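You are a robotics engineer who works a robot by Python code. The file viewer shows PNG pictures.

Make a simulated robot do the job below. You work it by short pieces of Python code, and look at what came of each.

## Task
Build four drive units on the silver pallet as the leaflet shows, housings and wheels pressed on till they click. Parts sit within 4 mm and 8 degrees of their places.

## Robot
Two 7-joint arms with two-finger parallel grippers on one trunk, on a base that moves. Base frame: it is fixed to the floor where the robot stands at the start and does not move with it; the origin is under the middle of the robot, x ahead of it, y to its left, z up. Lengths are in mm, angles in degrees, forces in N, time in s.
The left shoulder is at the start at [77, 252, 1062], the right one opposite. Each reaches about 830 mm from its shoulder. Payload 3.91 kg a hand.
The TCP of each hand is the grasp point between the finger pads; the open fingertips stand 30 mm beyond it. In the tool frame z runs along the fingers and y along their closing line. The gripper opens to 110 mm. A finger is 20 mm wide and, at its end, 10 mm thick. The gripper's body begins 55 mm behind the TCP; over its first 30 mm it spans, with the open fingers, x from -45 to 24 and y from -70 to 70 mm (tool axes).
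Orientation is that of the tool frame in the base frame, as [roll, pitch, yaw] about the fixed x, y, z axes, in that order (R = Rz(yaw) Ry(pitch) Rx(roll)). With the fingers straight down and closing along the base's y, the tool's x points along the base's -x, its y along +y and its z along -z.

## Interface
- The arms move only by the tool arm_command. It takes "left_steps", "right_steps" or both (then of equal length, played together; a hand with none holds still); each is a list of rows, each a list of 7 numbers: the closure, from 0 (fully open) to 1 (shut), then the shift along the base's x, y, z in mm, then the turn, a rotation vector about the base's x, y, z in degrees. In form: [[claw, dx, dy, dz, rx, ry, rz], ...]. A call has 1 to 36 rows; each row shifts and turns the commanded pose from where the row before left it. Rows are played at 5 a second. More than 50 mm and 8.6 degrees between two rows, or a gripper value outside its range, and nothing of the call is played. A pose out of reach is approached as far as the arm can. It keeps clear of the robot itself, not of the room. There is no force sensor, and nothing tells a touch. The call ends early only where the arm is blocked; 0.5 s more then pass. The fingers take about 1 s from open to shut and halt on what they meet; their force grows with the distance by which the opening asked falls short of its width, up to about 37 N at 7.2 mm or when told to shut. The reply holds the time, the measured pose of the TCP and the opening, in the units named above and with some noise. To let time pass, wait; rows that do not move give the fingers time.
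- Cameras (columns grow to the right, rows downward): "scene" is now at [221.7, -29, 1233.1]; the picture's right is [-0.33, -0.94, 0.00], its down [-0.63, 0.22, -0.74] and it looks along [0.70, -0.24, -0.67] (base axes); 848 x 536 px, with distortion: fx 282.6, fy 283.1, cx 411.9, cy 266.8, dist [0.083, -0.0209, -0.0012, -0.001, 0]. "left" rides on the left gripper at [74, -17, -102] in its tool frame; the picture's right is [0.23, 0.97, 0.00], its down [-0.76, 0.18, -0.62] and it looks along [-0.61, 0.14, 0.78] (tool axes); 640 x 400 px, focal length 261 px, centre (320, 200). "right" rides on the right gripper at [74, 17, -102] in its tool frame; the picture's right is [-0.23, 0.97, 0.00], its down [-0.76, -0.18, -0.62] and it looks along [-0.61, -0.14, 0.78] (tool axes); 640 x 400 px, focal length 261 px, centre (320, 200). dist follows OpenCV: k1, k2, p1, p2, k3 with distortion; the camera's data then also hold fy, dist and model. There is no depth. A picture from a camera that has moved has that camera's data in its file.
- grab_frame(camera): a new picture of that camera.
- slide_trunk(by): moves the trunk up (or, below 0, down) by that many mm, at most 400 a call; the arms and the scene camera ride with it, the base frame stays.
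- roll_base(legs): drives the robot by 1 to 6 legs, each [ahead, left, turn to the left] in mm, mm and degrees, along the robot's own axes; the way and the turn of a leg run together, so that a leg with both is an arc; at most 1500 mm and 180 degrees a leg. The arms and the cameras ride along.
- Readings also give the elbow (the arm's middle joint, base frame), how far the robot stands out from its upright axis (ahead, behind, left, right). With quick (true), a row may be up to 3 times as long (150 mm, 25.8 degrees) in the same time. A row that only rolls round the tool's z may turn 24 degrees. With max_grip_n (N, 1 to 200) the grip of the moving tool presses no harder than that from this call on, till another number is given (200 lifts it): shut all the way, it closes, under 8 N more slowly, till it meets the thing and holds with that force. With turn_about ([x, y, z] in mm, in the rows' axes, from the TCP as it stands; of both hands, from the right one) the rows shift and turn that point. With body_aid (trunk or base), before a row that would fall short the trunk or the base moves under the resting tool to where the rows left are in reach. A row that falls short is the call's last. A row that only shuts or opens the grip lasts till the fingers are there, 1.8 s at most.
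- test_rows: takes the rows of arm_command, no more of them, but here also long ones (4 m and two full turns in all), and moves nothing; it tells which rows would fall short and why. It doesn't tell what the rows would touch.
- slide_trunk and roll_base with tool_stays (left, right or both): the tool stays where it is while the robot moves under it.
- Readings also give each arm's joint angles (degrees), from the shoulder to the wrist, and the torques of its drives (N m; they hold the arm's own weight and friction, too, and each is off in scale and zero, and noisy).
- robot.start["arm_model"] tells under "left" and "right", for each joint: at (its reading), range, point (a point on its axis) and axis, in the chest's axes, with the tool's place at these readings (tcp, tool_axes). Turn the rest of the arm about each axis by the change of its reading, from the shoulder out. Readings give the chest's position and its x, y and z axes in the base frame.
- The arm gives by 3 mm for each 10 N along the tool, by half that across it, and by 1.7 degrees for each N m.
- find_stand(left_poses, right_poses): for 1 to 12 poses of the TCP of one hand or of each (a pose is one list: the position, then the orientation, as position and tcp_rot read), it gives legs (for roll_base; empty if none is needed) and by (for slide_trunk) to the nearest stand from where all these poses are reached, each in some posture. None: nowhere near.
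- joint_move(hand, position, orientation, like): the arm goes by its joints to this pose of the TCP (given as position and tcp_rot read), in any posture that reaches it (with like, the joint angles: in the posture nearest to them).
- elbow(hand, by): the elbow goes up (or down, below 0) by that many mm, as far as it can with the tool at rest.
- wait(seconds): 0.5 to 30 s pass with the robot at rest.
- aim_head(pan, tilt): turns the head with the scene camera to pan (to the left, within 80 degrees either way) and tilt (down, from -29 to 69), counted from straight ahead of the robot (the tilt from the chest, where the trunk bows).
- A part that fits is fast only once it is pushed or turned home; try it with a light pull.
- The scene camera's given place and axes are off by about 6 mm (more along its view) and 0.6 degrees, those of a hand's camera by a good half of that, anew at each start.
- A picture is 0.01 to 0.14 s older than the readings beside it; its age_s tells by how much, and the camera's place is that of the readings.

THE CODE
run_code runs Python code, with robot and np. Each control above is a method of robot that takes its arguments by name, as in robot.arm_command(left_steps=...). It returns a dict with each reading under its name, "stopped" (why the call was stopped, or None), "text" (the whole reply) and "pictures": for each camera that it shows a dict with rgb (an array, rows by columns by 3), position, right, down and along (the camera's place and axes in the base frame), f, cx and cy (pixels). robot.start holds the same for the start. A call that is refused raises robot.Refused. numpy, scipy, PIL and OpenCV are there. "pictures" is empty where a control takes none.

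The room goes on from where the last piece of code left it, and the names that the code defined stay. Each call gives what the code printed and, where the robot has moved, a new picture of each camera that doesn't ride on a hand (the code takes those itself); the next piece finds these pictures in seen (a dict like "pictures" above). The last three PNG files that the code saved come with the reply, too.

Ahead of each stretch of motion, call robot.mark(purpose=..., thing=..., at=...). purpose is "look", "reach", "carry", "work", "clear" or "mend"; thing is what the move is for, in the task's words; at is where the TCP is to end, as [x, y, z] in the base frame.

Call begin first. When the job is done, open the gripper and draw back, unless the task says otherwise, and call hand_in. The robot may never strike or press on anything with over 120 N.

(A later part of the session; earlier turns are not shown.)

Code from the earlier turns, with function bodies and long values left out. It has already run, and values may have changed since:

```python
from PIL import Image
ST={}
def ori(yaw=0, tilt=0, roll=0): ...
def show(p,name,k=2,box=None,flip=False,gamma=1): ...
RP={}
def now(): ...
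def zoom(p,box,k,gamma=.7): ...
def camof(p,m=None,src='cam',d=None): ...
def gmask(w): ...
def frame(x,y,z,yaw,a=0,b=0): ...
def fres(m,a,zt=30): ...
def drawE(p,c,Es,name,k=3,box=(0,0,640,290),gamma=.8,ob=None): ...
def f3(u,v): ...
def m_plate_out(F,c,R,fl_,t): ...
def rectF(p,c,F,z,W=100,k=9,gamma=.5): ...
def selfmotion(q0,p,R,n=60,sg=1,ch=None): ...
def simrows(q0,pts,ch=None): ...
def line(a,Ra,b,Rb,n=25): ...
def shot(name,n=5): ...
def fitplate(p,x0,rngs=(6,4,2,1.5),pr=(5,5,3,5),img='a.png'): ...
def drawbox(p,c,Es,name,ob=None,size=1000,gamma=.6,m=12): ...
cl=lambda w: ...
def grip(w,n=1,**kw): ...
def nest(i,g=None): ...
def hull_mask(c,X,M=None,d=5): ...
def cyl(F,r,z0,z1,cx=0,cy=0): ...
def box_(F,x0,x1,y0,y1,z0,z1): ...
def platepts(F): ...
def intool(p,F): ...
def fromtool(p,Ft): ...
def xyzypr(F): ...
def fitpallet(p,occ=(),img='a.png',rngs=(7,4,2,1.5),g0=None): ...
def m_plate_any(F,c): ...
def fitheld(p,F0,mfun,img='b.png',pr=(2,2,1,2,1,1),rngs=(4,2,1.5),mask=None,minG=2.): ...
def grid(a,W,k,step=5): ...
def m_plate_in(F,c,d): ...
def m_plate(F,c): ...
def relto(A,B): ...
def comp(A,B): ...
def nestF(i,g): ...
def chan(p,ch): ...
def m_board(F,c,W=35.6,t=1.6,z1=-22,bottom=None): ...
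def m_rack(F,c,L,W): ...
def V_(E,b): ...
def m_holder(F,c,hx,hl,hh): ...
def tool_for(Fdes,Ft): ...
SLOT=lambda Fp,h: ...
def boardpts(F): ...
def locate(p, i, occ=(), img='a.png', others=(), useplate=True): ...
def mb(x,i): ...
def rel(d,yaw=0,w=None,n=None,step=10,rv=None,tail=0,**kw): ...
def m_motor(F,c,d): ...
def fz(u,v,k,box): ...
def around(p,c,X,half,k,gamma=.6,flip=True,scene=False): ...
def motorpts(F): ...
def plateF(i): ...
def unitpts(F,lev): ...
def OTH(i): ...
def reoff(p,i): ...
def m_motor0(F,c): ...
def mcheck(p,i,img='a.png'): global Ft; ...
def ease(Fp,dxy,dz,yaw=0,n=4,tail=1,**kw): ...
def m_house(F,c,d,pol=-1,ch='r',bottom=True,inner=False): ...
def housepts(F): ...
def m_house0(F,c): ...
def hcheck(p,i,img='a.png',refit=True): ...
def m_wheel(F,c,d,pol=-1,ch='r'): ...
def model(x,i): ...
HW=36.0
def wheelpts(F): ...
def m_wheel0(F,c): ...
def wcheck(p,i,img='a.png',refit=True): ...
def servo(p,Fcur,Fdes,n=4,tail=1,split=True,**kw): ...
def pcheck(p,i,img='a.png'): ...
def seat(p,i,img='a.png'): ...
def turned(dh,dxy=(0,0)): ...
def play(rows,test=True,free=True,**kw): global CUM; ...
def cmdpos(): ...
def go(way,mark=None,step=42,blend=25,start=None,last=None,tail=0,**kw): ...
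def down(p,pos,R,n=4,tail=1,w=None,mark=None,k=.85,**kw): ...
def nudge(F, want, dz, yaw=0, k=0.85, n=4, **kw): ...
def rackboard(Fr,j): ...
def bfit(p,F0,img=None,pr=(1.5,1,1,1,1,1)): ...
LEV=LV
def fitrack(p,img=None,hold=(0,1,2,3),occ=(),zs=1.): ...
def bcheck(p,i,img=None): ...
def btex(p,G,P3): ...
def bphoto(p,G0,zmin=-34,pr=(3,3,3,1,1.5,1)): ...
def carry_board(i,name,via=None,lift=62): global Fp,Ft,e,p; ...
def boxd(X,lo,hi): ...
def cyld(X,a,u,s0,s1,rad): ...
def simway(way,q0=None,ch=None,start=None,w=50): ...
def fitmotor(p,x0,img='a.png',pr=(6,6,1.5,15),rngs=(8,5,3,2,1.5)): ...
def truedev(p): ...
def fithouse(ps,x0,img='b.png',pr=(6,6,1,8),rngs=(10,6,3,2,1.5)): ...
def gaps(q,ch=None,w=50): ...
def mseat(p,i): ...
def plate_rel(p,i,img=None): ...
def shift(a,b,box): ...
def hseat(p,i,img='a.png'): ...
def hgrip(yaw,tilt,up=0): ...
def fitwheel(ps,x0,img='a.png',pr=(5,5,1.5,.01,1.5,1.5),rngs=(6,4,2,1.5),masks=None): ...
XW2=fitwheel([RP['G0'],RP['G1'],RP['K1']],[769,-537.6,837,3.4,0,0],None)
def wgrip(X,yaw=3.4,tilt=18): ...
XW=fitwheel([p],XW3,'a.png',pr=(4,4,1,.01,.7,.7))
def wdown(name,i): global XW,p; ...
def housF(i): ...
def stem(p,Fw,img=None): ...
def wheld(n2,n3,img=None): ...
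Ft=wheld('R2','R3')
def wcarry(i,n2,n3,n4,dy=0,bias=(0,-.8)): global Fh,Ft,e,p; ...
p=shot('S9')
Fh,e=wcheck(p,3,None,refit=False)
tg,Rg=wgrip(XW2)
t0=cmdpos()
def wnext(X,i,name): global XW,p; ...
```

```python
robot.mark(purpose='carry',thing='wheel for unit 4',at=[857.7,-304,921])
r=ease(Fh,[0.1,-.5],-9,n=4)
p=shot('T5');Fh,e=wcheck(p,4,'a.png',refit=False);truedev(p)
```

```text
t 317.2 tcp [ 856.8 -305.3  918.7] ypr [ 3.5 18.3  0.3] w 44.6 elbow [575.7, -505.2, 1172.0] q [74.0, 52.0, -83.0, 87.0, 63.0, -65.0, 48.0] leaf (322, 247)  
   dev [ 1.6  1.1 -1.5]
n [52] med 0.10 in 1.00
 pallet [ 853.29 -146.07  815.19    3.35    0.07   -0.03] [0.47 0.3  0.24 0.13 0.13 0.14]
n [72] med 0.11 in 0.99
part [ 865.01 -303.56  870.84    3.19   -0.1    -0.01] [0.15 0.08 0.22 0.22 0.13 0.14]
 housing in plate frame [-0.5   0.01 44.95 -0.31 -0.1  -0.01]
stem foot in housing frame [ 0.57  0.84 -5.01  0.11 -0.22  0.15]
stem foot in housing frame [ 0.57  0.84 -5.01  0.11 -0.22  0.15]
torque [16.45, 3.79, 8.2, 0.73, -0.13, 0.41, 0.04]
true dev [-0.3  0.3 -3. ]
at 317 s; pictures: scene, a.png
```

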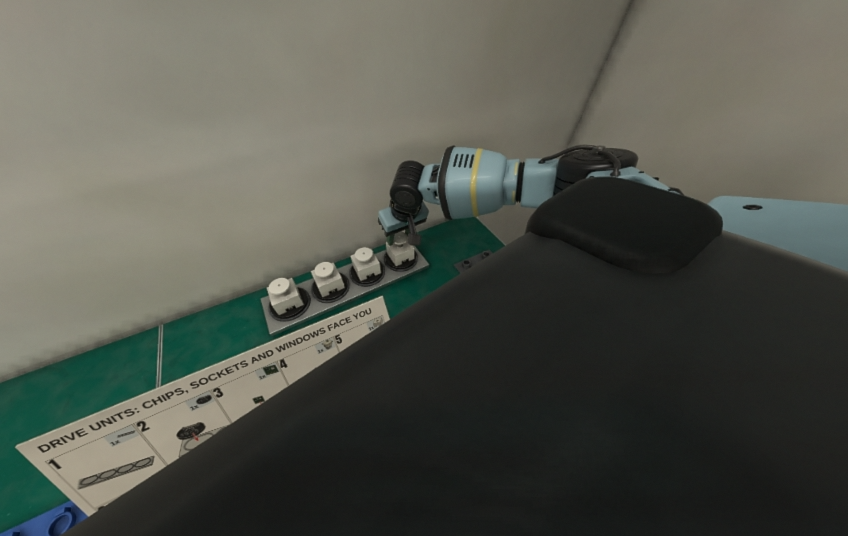

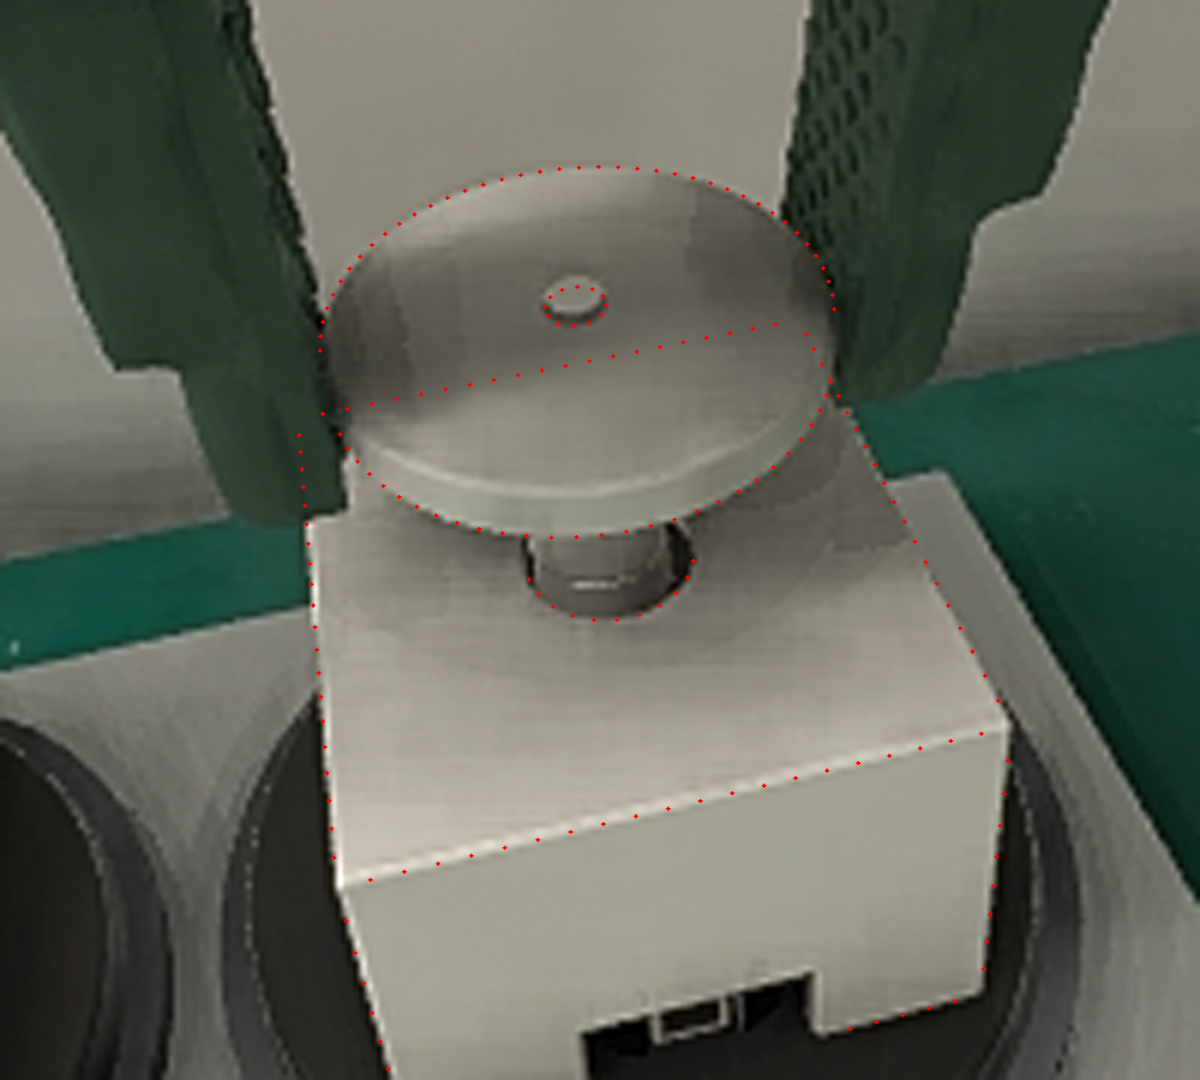

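```python
robot.mark(purpose='work',thing='wheel for unit 4',at=[857.2,-305,911])
r=ease(Fh,[-.6,-.9],-12,n=6)
p=shot('T6');Fh,e=wcheck(p,4,'a.png',refit=False);truedev(p)
print(shift('T5','T6',(296,130,350,190)))
```

```text
t 318.7 tcp [ 858.1 -307.1  911.1] ypr [ 3.5 18.3  0.2] w 44.6 elbow [572.2, -507.7, 1168.7] q [73.0, 52.0, -83.0, 86.0, 62.0, -64.0, 48.0] leaf (320, 245)  
   dev [ 1.9 -0.1  0.8]
n [54] med 0.09 in 1.00
 pallet [ 853.67 -146.58  814.79    3.36    0.08   -0.04] [0.45 0.28 0.22 0.12 0.13 0.14]
n [66] med 0.15 in 1.00
part [ 865.45 -304.    870.28    3.24   -0.11   -0.03] [0.15 0.1  0.22 0.25 0.13 0.14]
 housing in plate frame [-0.46  0.08 44.79 -0.26 -0.11 -0.03]
stem foot in housing frame [ -0.17  -0.9  -13.83   0.02  -0.26   0.1 ]
stem foot in housing frame [ -0.17  -0.9  -13.83   0.02  -0.26   0.1 ]
torque [13.73, 2.48, 6.21, 0.67, 0.15, 0.21, 0.08]
true dev [-0.4 -0.4 -0.3]
[-0.03  0.06]
at 319 s; pictures: scene, a.png
```

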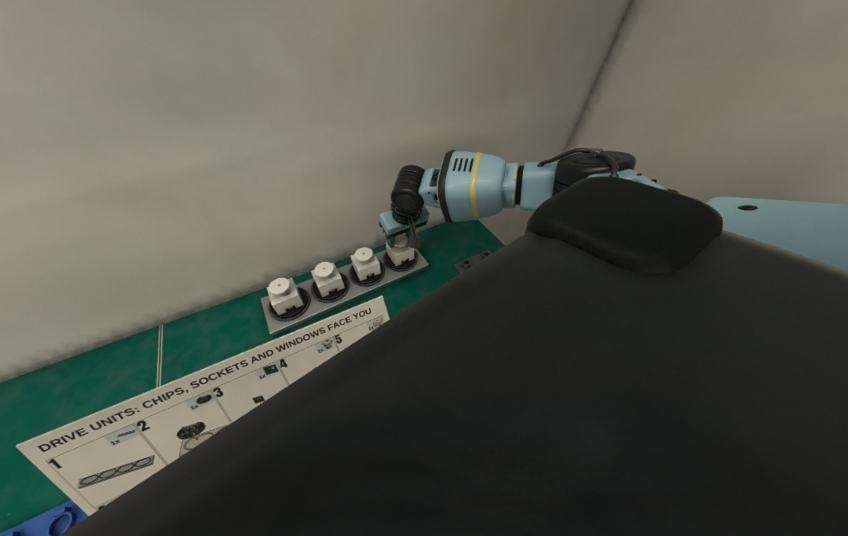

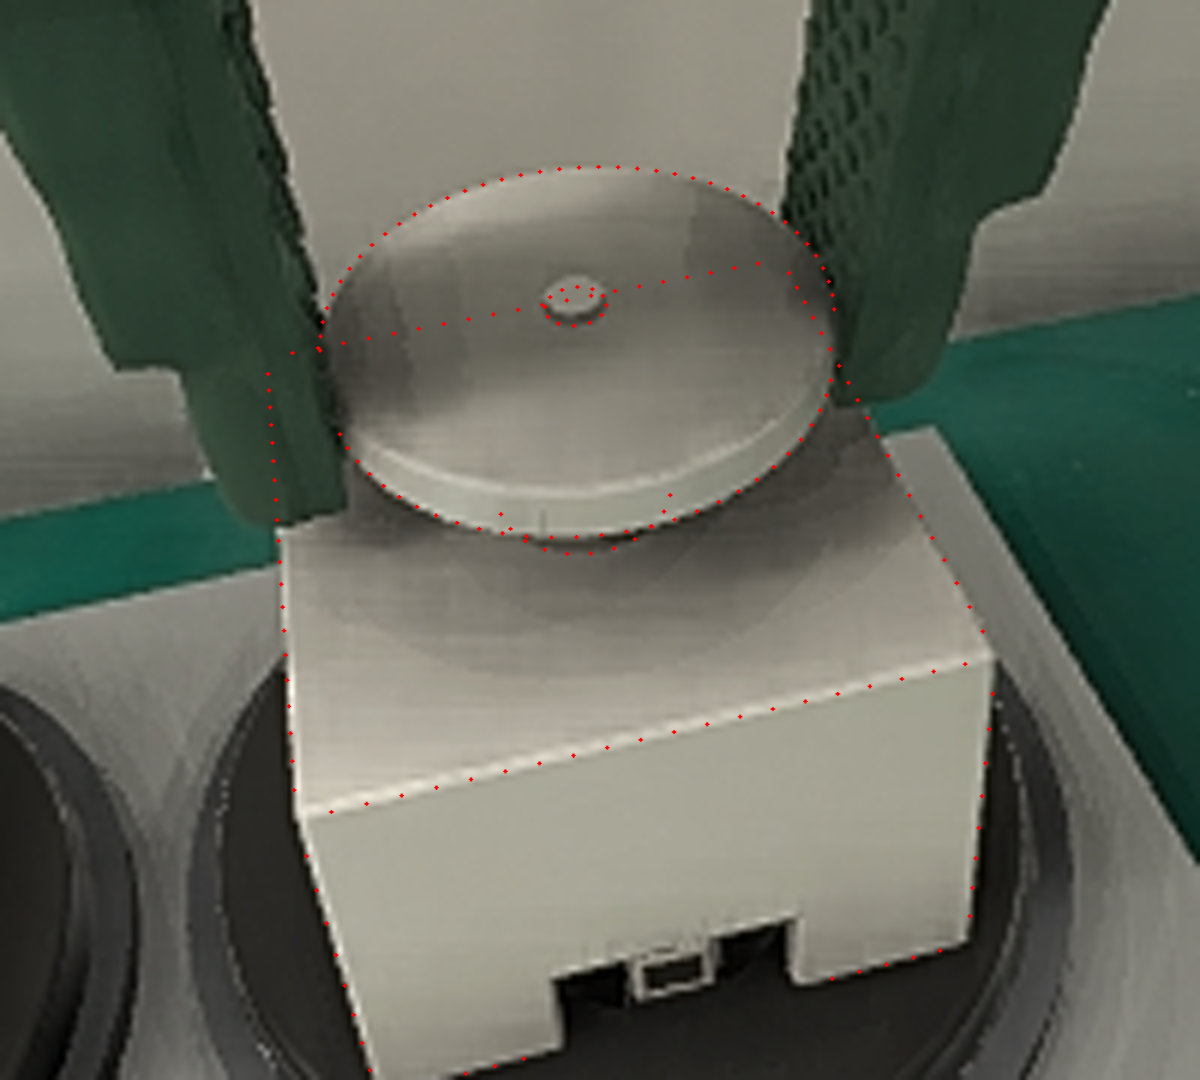

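```python
robot.mark(purpose='work',thing='wheel for unit 4',at=[857.2,-304.7,909])
r=ease(Fh,[0,.3],-12,n=5,tail=2)
p=shot('T7');Fh,e=wcheck(p,4,'a.png',refit=False);truedev(p)
print(shift('T5','T7',(296,130,350,190)))
```

```text
t 320.2 tcp [ 858.5 -306.7  910.6] ypr [ 3.5 19.1 -0. ] w 44.6 elbow [573.2, -508.3, 1165.4] q [73.0, 52.0, -83.0, 86.0, 61.0, -63.0, 48.0] leaf (321, 243)  
   dev [ 1.4 -1.1 11.9]
n [55] med 0.09 in 0.98
 pallet [ 852.73 -147.87  815.63    3.44    0.09   -0.05] [0.46 0.29 0.25 0.12 0.13 0.14]
n [65] med 0.13 in 0.98
part [ 864.74 -305.22  871.15    3.31   -0.1    -0.03] [0.15 0.1  0.22 0.25 0.13 0.14]
 housing in plate frame [-0.47  0.13 44.82 -0.28 -0.1  -0.03]
stem foot in housing frame [  1.05  -0.68 -14.22   0.    -1.02  -0.05]
stem foot in housing frame [  1.05  -0.68 -14.22   0.    -1.02  -0.05]
torque [2.86, 1.59, -0.83, 0.19, 1.23, -0.34, 0.14]
true dev [ 0.1 -0.1  9.9]
[0.15 0.68]
at 320 s; pictures: scene, a.png
```

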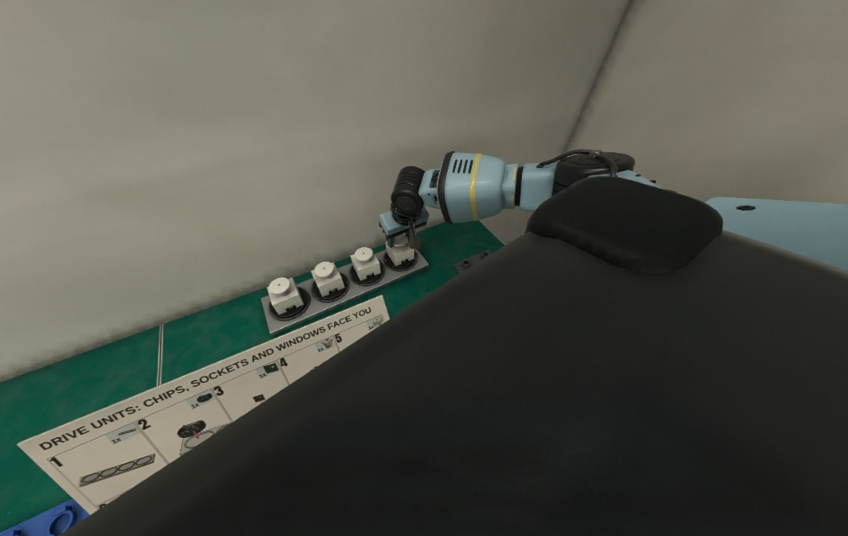

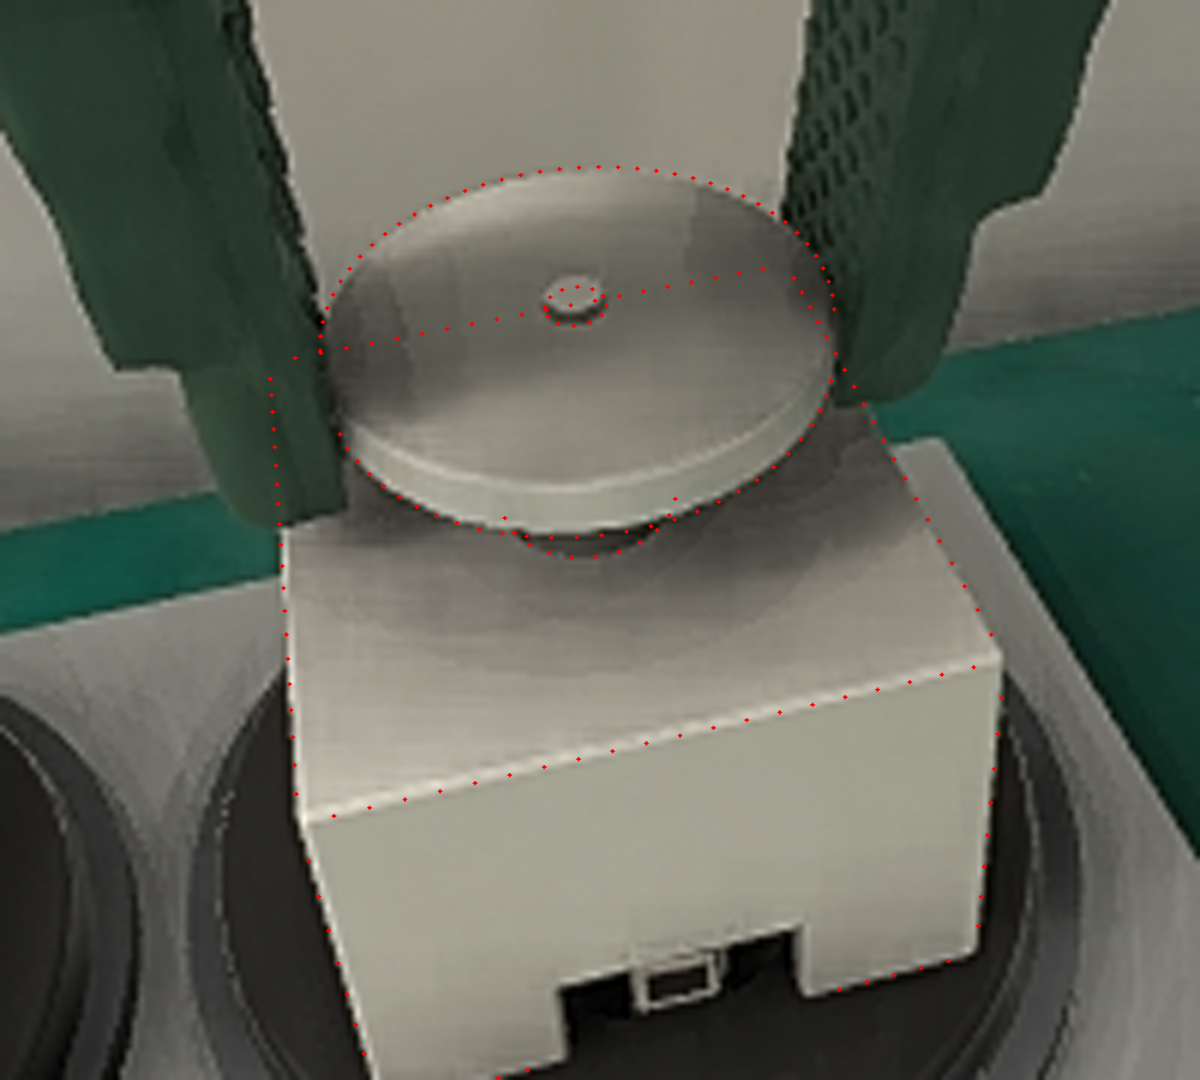

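```python
robot.mark(purpose='work',thing='wheel for unit 4',at=[857.2,-304.7,913])
r=rel([0,.2,15.5],n=4,tail=1,free=False)
p=shot('T8');Fh,e=wcheck(p,4,None,refit=False);truedev(p)
a_,b_='T7','T8';print('socket',shift(a_,b_,(300,61,314,69)),'window L',shift(a_,b_,(321,52,332,70)),'window R',shift(a_,b_,(279,60,293,80)))
a=np.hstack([zoom(RP[n],(278,48,334,82),8)[::-1,::-1] for n in('T6','T7','T8')]);Image.fromarray(a).save('a.png')
```

```text
t 322.1 tcp [ 856.3 -304.2  911.3] ypr [ 3.6 18.5 -0. ] w 44.6 elbow [573.2, -508.3, 1165.4] q [73.0, 52.0, -82.0, 86.0, 62.0, -64.0, 48.0] leaf (319, 243)  
   dev [ 1.7  0.2 -3.2]
n [55] med 0.07 in 1.00
 pallet [ 853.66 -146.84  815.24    3.36    0.07   -0.04] [0.45 0.27 0.22 0.12 0.13 0.13]
n [66] med 0.13 in 1.00
part [ 865.18 -304.41  870.72    2.86   -0.13   -0.01] [0.15 0.09 0.21 0.25 0.13 0.14]
 housing in plate frame [-0.75 -0.06 44.78 -0.66 -0.13 -0.01]
stem foot in housing frame [  0.38   0.02 -13.42   0.5   -0.46  -0.03]
stem foot in housing frame [  0.38   0.02 -13.42   0.5   -0.46  -0.03]
torque [16.17, 2.69, 7.79, 1.87, 0.19, 0.35, 0.19]
true dev [-0.6  0.1 -4.7]
socket [0.24 0.35] window L [-0.49  0.8 ] window R [-0.22  0.44]
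at 322 s; pictures: scene, a.png
```

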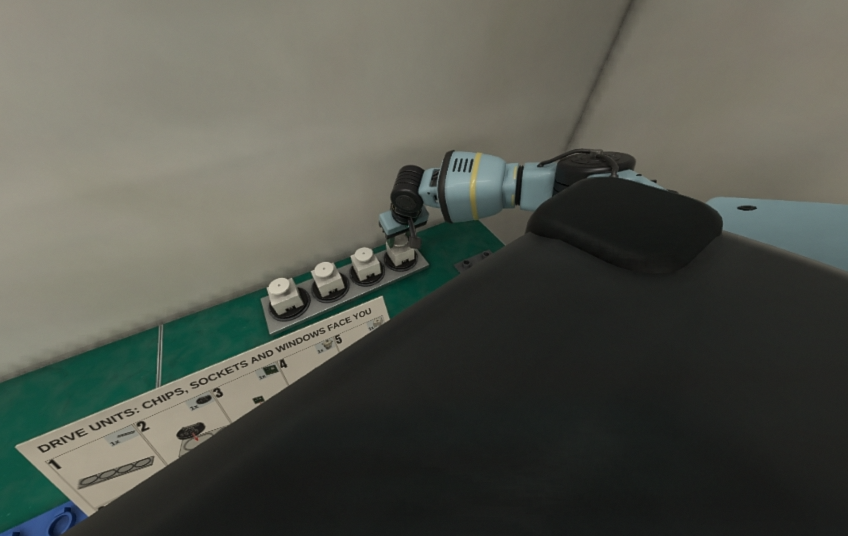

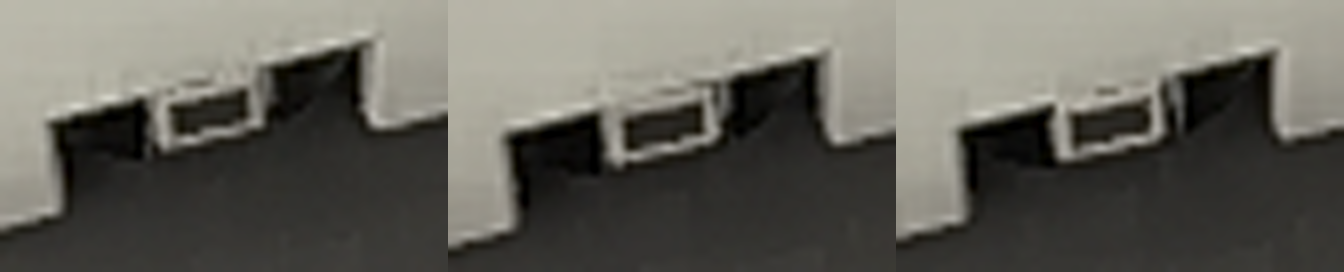

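```python
r=rel([0,0,2.2],n=2,tail=1,free=False)
p=shot('T8b');Fh,e=wcheck(p,4,None,refit=False);truedev(p)
a_,b_='T8','T8b';print('socket',shift(a_,b_,(300,61,314,69)),'window L',shift(a_,b_,(321,52,332,70)),'window R',shift(a_,b_,(279,60,293,80)))
a=np.hstack([zoom(RP[n],(278,48,334,82),8)[::-1,::-1] for n in('T7','T8','T8b')]);Image.fromarray(a).save('a.png')
```

```text
t 322.8 tcp [ 857.1 -306.7  913. ] ypr [ 3.5 18.4  0.1] w 44.6 elbow [571.0, -508.0, 1166.2] q [73.0, 52.0, -82.0, 87.0, 62.0, -64.0, 48.0] leaf (320, 244)  
   dev [ 0.3 -1.5 -4.6]
n [55] med 0.10 in 0.96
 pallet [ 852.16 -147.98  814.98    3.47    0.1    -0.04] [0.46 0.29 0.25 0.12 0.13 0.13]
n [66] med 0.12 in 0.98
part [ 863.9  -305.71  870.54    2.8    -0.11   -0.03] [0.15 0.1  0.22 0.26 0.13 0.14]
 housing in plate frame [-0.84 -0.23 44.86 -0.82 -0.11 -0.03]
stem foot in housing frame [  0.1   -0.16 -12.47   0.64  -0.32   0.14]
stem foot in housing frame [  0.1   -0.16 -12.47   0.64  -0.32   0.14]
torque [17.21, 3.78, 8.21, 1.47, 0.04, 0.3, 0.1]
true dev [-0.5 -0.4 -5.9]
socket [0.2  0.26] window L [ 0.26 -0.43] window R [ 0.43 -0.56]
at 323 s; pictures: scene, a.png
```

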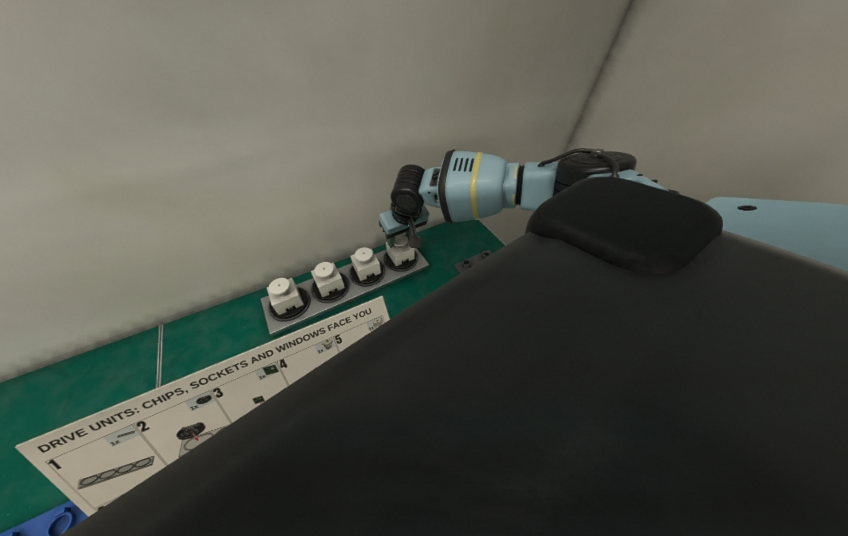

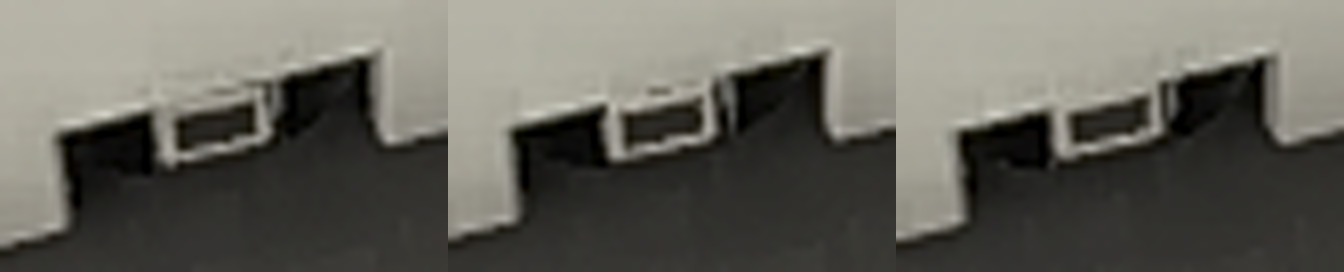

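```python
r=rel([0,0,1.5],n=1,tail=2,free=False)
p=shot('T8c');Fh,e=wcheck(p,4,None,refit=False);truedev(p)
a_,b_='T8','T8c';print('socket',shift(a_,b_,(300,61,314,69)),'window L',shift(a_,b_,(321,52,332,70)),'window R',shift(a_,b_,(279,60,293,80)))
a=np.hstack([zoom(RP[n],(278,48,334,82),8)[::-1,::-1] for n in('T7','T8','T8c')]);Image.fromarray(a).save('a.png')
```

```text
t 323.5 tcp [ 856.6 -307.1  913.7] ypr [ 3.5 18.6  0. ] w 44.6 elbow [571.6, -508.4, 1168.9] q [73.0, 52.0, -82.0, 87.0, 62.0, -65.0, 48.0] leaf (320, 244)  
   dev [ 0.3 -0.4 -4.6]
n [57] med 0.07 in 0.96
 pallet [ 852.26 -147.12  814.71    3.5     0.08   -0.06] [0.46 0.28 0.24 0.12 0.13 0.14]
n [68] med 0.08 in 0.99
part [ 864.14 -304.64  870.36    2.78   -0.06   -0.04] [0.15 0.09 0.22 0.24 0.13 0.14]
 housing in plate frame [-0.75 -0.04 44.95 -0.87 -0.06 -0.04]
stem foot in housing frame [ -0.17  -0.28 -10.78   0.62  -0.32   0.04]
stem foot in housing frame [ -0.17  -0.28 -10.78   0.62  -0.32   0.04]
torque [17.48, 3.26, 8.53, 1.36, 0.2, 0.32, 0.09]
true dev [-0.6 -0.2 -5.6]
socket [0.19 0.42] window L [ 0.29 -1.64] window R [ 0.73 -1.75]
at 324 s; pictures: scene, a.png
```

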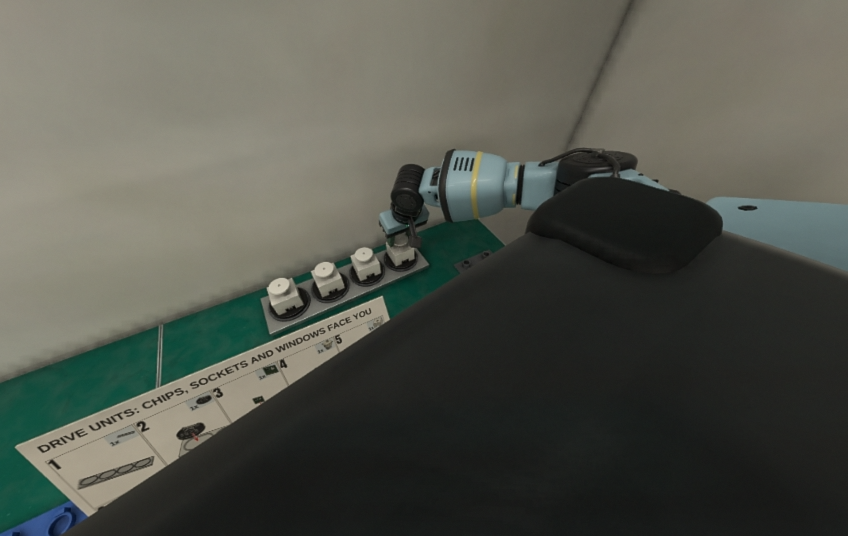

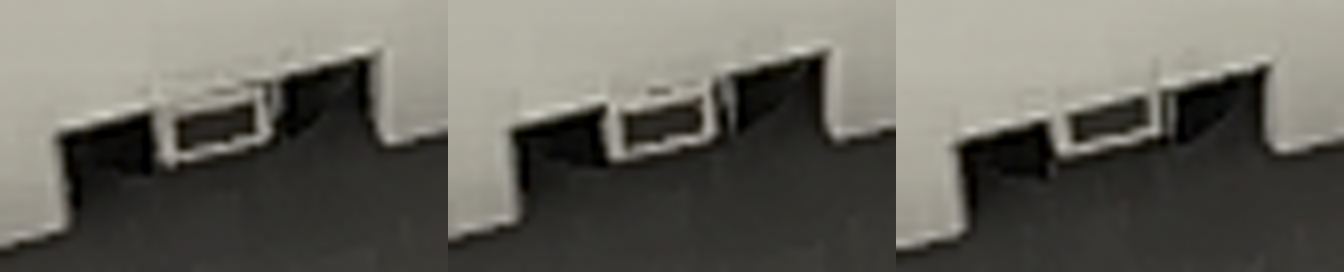

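```python
robot.mark(purpose='work',thing='wheel for unit 4',at=[857.2,-304.7,910])
r=rel([0,0,-7.2],n=3,tail=1,free=False)
p=shot('T9');Fh,e=wcheck(p,4,None,refit=False);truedev(p)
a_,b_='T8c','T9';print('socket',shift(a_,b_,(300,61,314,68)),'window L',shift(a_,b_,(321,52,332,70)),'window R',shift(a_,b_,(279,60,293,80)))
a=np.hstack([zoom(RP[n],(278,48,334,82),8)[::-1,::-1] for n in('T6','T8c','T9')]);Image.fromarray(a).save('a.png')
t0=cmdpos()
for P_,R_ in (([790,-290,1010],ori(3.5,18,0)),([770,-260,1010],ori(15,18,0)),([760,-330,1020],ori(20,18,0))):
    simway([(np.r_[t0[:2],955],None),(np.array(P_,float),R_)],w=110)
```

```text
t 324.4 tcp [ 857.2 -306.2  910.4] ypr [ 3.5 18.6 -0.1] w 44.6 elbow [570.0, -506.1, 1166.8] q [73.0, 52.0, -82.0, 87.0, 61.0, -64.0, 48.0] leaf (320, 242)  
   dev [-1.   0.9 -1.9]
n [53] med 0.10 in 1.00
 pallet [ 852.29 -146.03  813.48    3.27    0.07   -0.03] [0.45 0.27 0.22 0.12 0.13 0.14]
n [66] med 0.13 in 1.00
part [ 863.46 -303.66  869.02    2.51   -0.14   -0.02] [0.15 0.1  0.21 0.26 0.13 0.14]
 housing in plate frame [-0.87 -0.1  44.84 -0.91 -0.14 -0.02]
stem foot in housing frame [ -0.43   0.04 -13.87   0.7   -0.64  -0.03]
stem foot in housing frame [ -0.43   0.04 -13.87   0.7   -0.64  -0.03]
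torque [13.13, 1.6, 6.2, 2.11, 0.63, 0.13, 0.2]
true dev [-1.9  0.  -1.7]
socket [0.11 0.34] window L [0.14 3.56] window R [-0.3   3.38]
[ 857.44 -304.64  955.  ] q [ 76  54 -81  90  64 -69  48] err 0 marg 46 elb [ 572. -514. 1183.] {}
[ 790. -290. 1010.] q [ 80  60 -79 109  65 -78  58] err 0 marg 35 elb [ 551. -544. 1205.] {}
[ 857.44 -304.64  955.  ] q [ 76  54 -81  90  64 -69  48] err 0 marg 46 elb [ 572. -514. 1183.] {}
[ 770. -260. 1010.] q [ 80  60 -80 113  66 -77  51] err 0 marg 31 elb [ 555. -540. 1204.] {}
[ 857.44 -304.64  955.  ] q [ 76  54 -81  90  64 -69  48] err 0 marg 46 elb [ 572. -514. 1183.] {}
[ 760. -330. 1020.] q [ 79  71 -79 115  71 -72  37] err 0 marg 29 elb [ 505. -584. 1222.] {}
at 324 s; pictures: scene, a.png
```

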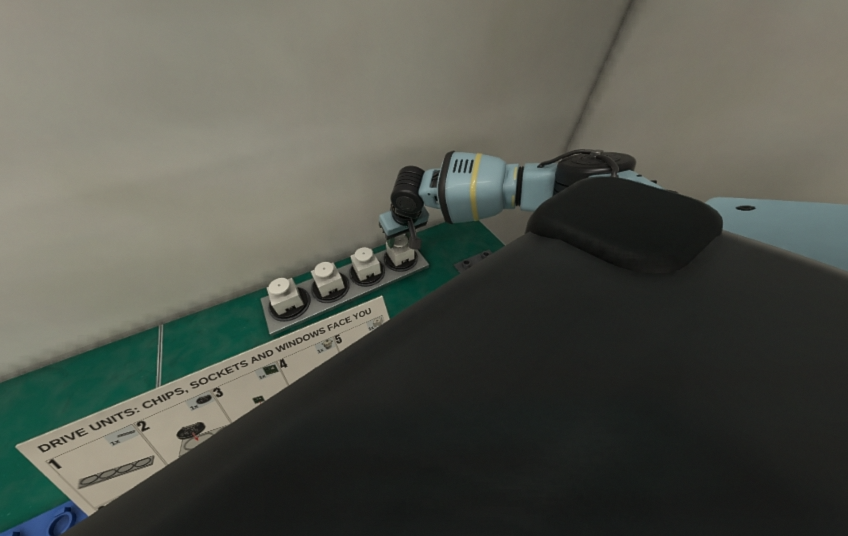

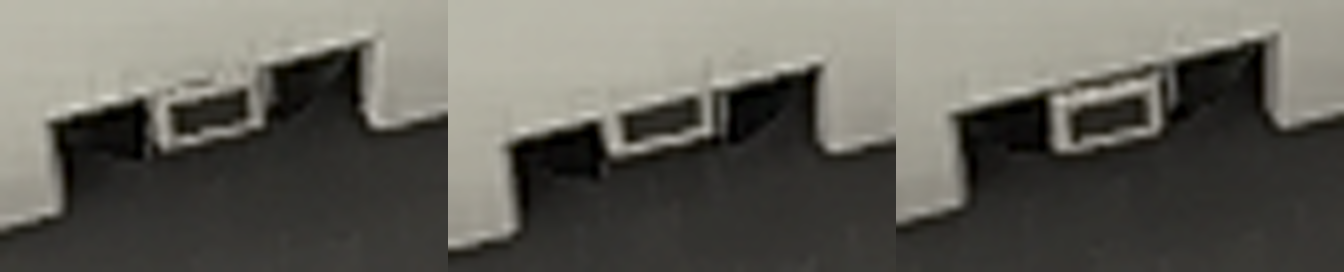

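```python
LEV[4]=4
t0=cmdpos();R0=now()[1];fin=np.array([765.,-285,1010])
robot.mark(purpose='clear',thing='wheel of unit 4',at=fin.tolist())
r=play([[cl(58),0,0,0,0,0,0]],test=False)
r=go([(np.r_[t0[:2]+[-3,0],958],R0,cl(62)),(fin,ori(15,18,0),0.0)],blend=18,last=.3,tail=1)
p=shot('END',8);show(p,'a.png',2,None,True,.8)
ps=robot.grab_frame(camera='scene')['pictures']['scene'];show(ps,'b.png',6,(250,220,450,345),False,.8)
```

```text
t 325.6 tcp [ 855.5 -306.8  908.9] ypr [ 3.4 18.3  0.3] w 57.9 elbow [570.0, -506.5, 1165.2] q [72.0, 52.0, -82.0, 87.0, 62.0, -64.0, 48.0] leaf (319, 243)  
   dev [-1.8 -0.7 -3.2]
t 327.3 tcp [ 766.6 -287.  1007.6] ypr [14.7 17.8  0.3] w 109.7 elbow [539.6, -558.8, 1207.3] q [79.0, 64.0, -80.0, 114.0, 67.0, -75.0, 49.0] leaf (351, 217)  
   dev [ 3.1 -0.5 -2.7]
at 327 s; pictures: scene, a.png, b.png
```

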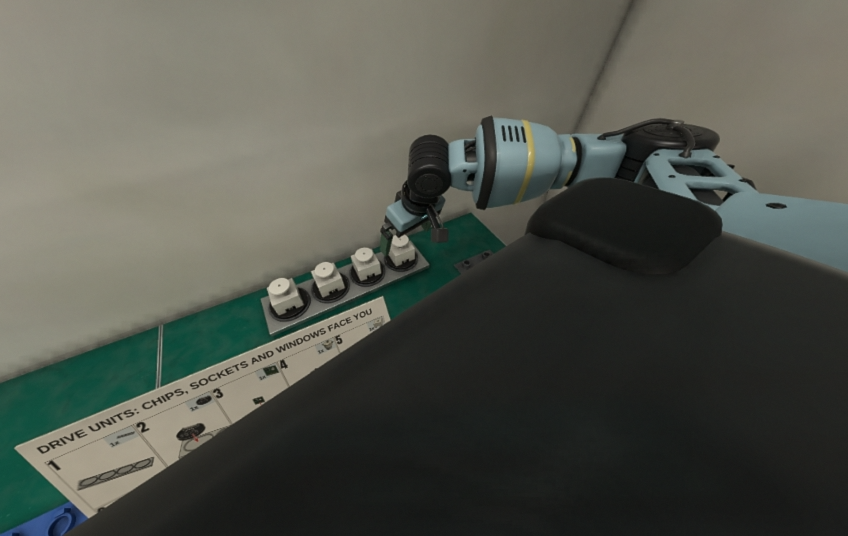

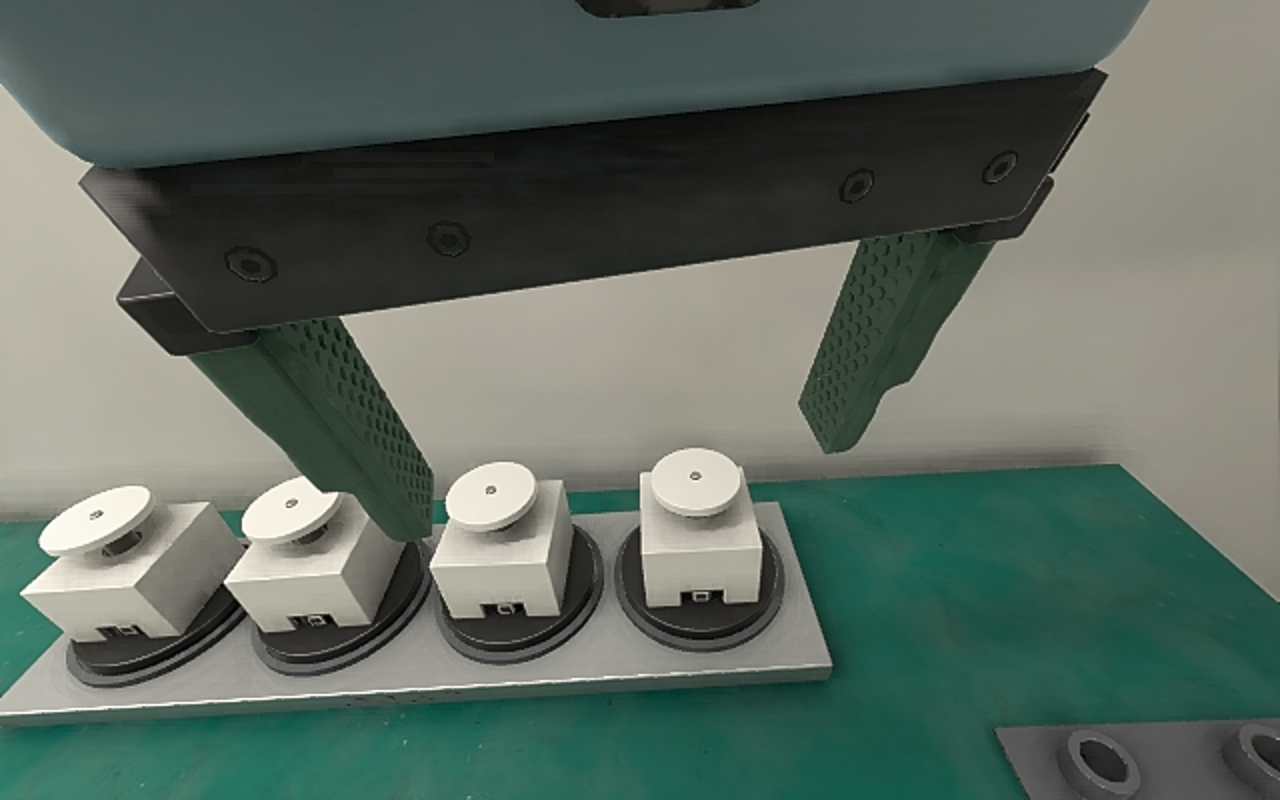

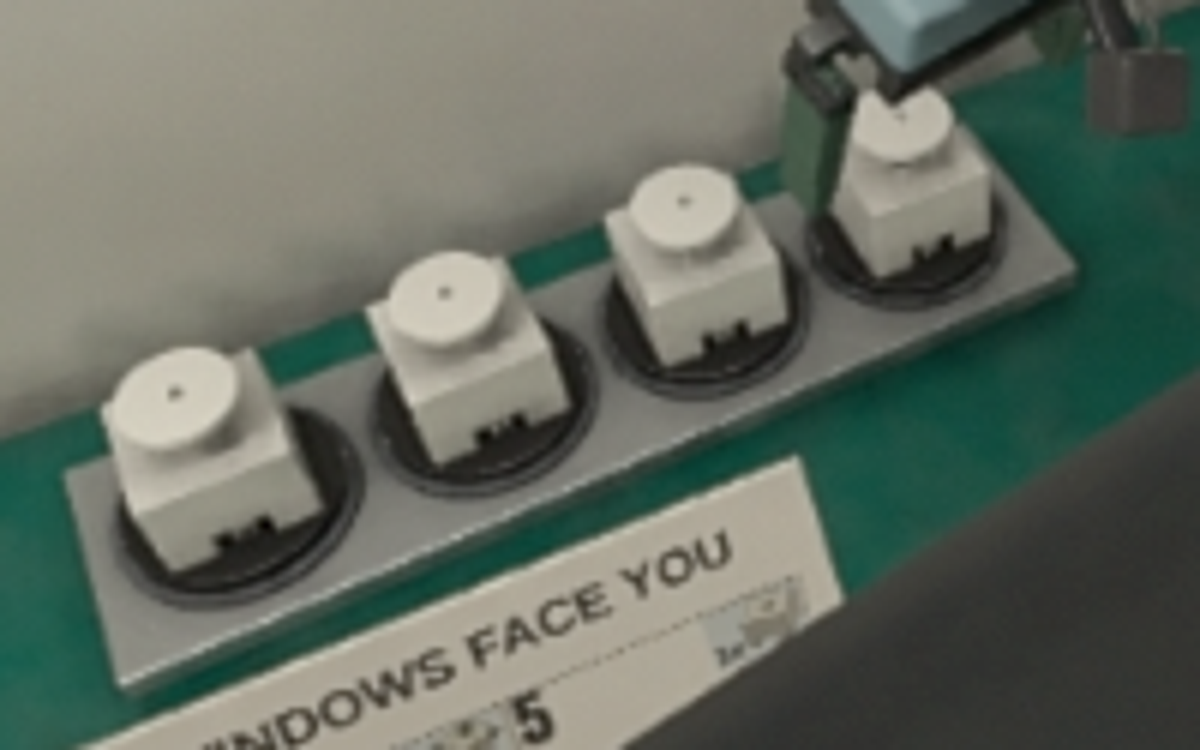

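```python
c=camof(p);Es=[]
Fp4=locate(p,4,OTH(4),img=None,others=OTH(4),useplate=False)
g=locate.g.copy();print(g)
for i in(1,2,3,4):
    N=relto(plateF(4),plateF(i));Fp=comp(Fp4,N)
    W0=comp(Fp,frame(0,0,45.2+HW-13.8,0))
    try:
        M=hull_mask(c,wheelpts(W0),gmask(p['w']))
        Fh=fitheld(p,comp(Fp,frame(0,0,45.0,0)),m_house0,None,pr=(1.5,1.5,.4,2,.3,.3),rngs=(3,2,1.5),mask=M)
        x=fitwheel([p],xyzypr(comp(Fh,frame(0,0,HW-13.8,0))),None,pr=(1,1,1.5,.01,1,1),rngs=(3,2,1.5),masks=[gmask(p['w'])])
        print('UNIT',i,'housing in plate',xyzypr(relto(Fp,Fh)),'wheel in housing',xyzypr(relto(Fh,frame(*x))))
        Es+=m_house0(Fh,c)+m_wheel0(frame(*x),c)
    except Exception as ex: print(i,ex)
drawE(p,c,Es,'a.png',3,(220,30,640,190),.9)
print(ST.get('left_grip_width'),ST.get('right_grip_width'))
```

```text
n [48] med 0.06 in 1.00
 pallet [ 853.67 -147.2   814.8     3.24    0.05    0.01] [0.91 0.51 0.55 0.21 0.11 0.14]
[ 853.67 -147.2   814.8     3.24  437.39  113.11  105.68    2.96   49.7
   45.81   40.72   36.83    5.04]
n [101] med 0.10 in 1.00
part [847.67  10.3  870.63   3.37   0.    -0.02] [0.27 0.43 0.32 0.4  0.23 0.24]
n [79] med 0.08 in 0.97
wheel [847.91  10.23 892.64   3.37   0.03   0.1 ] [0.45 0.75 0.46 0.01 0.43 0.35]
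UNIT 1 housing in plate [-0.55 -0.77 45.13  0.03  0.   -0.02] wheel in housing [ 0.23 -0.09 22.01  0.    0.02  0.12]
n [72] med 0.05 in 1.00
part [853.01 -94.91 870.43   4.07  -0.06  -0.05] [0.27 0.33 0.35 0.42 0.24 0.25]
n [36] med 0.08 in 0.97
wheel [852.78 -94.81 892.42   4.07  -0.12  -0.11] [0.58 0.71 0.64 0.01 0.76 0.67]
UNIT 2 housing in plate [-0.65 -0.5  44.94  0.45 -0.06 -0.05] wheel in housing [-0.2   0.09 21.98 -0.   -0.06 -0.05]
n [99] med 0.07 in 0.99
part [ 858.8  -199.85  870.52    1.13   -0.09   -0.09] [0.29 0.2  0.35 0.33 0.25 0.23]
n [81] med 0.07 in 0.98
wheel [ 858.7  -199.4   892.23    1.13    0.06    0.05] [0.63 0.34 0.63 0.01 0.48 0.54]
UNIT 3 housing in plate [-1.55 -0.25 45.03 -2.   -0.09 -0.09] wheel in housing [-0.06  0.42 21.71  0.    0.14  0.15]
n [82] med 0.14 in 1.00
part [ 864.8  -304.68  870.7     2.72   -0.13    0.04] [0.31 0.12 0.35 0.34 0.26 0.26]
n [79] med 0.07 in 0.94
wheel [ 865.08 -304.76  892.13    2.72    0.05   -0.01] [0.71 0.14 0.68 0.01 0.5  0.59]
UNIT 4 housing in plate [-0.8   0.06 45.2  -0.67 -0.13  0.04] wheel in housing [ 0.32 -0.07 21.43 -0.    0.18 -0.05]
110.2 109.7
at 327 s; pictures: a.png
```

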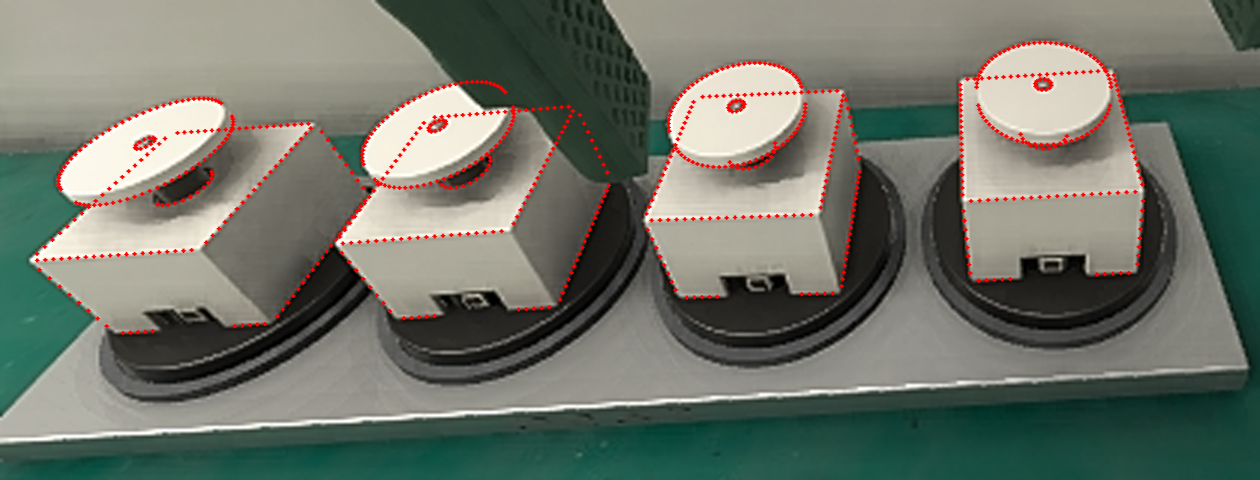

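Request:
hand_in()

```text
Handed in.
```

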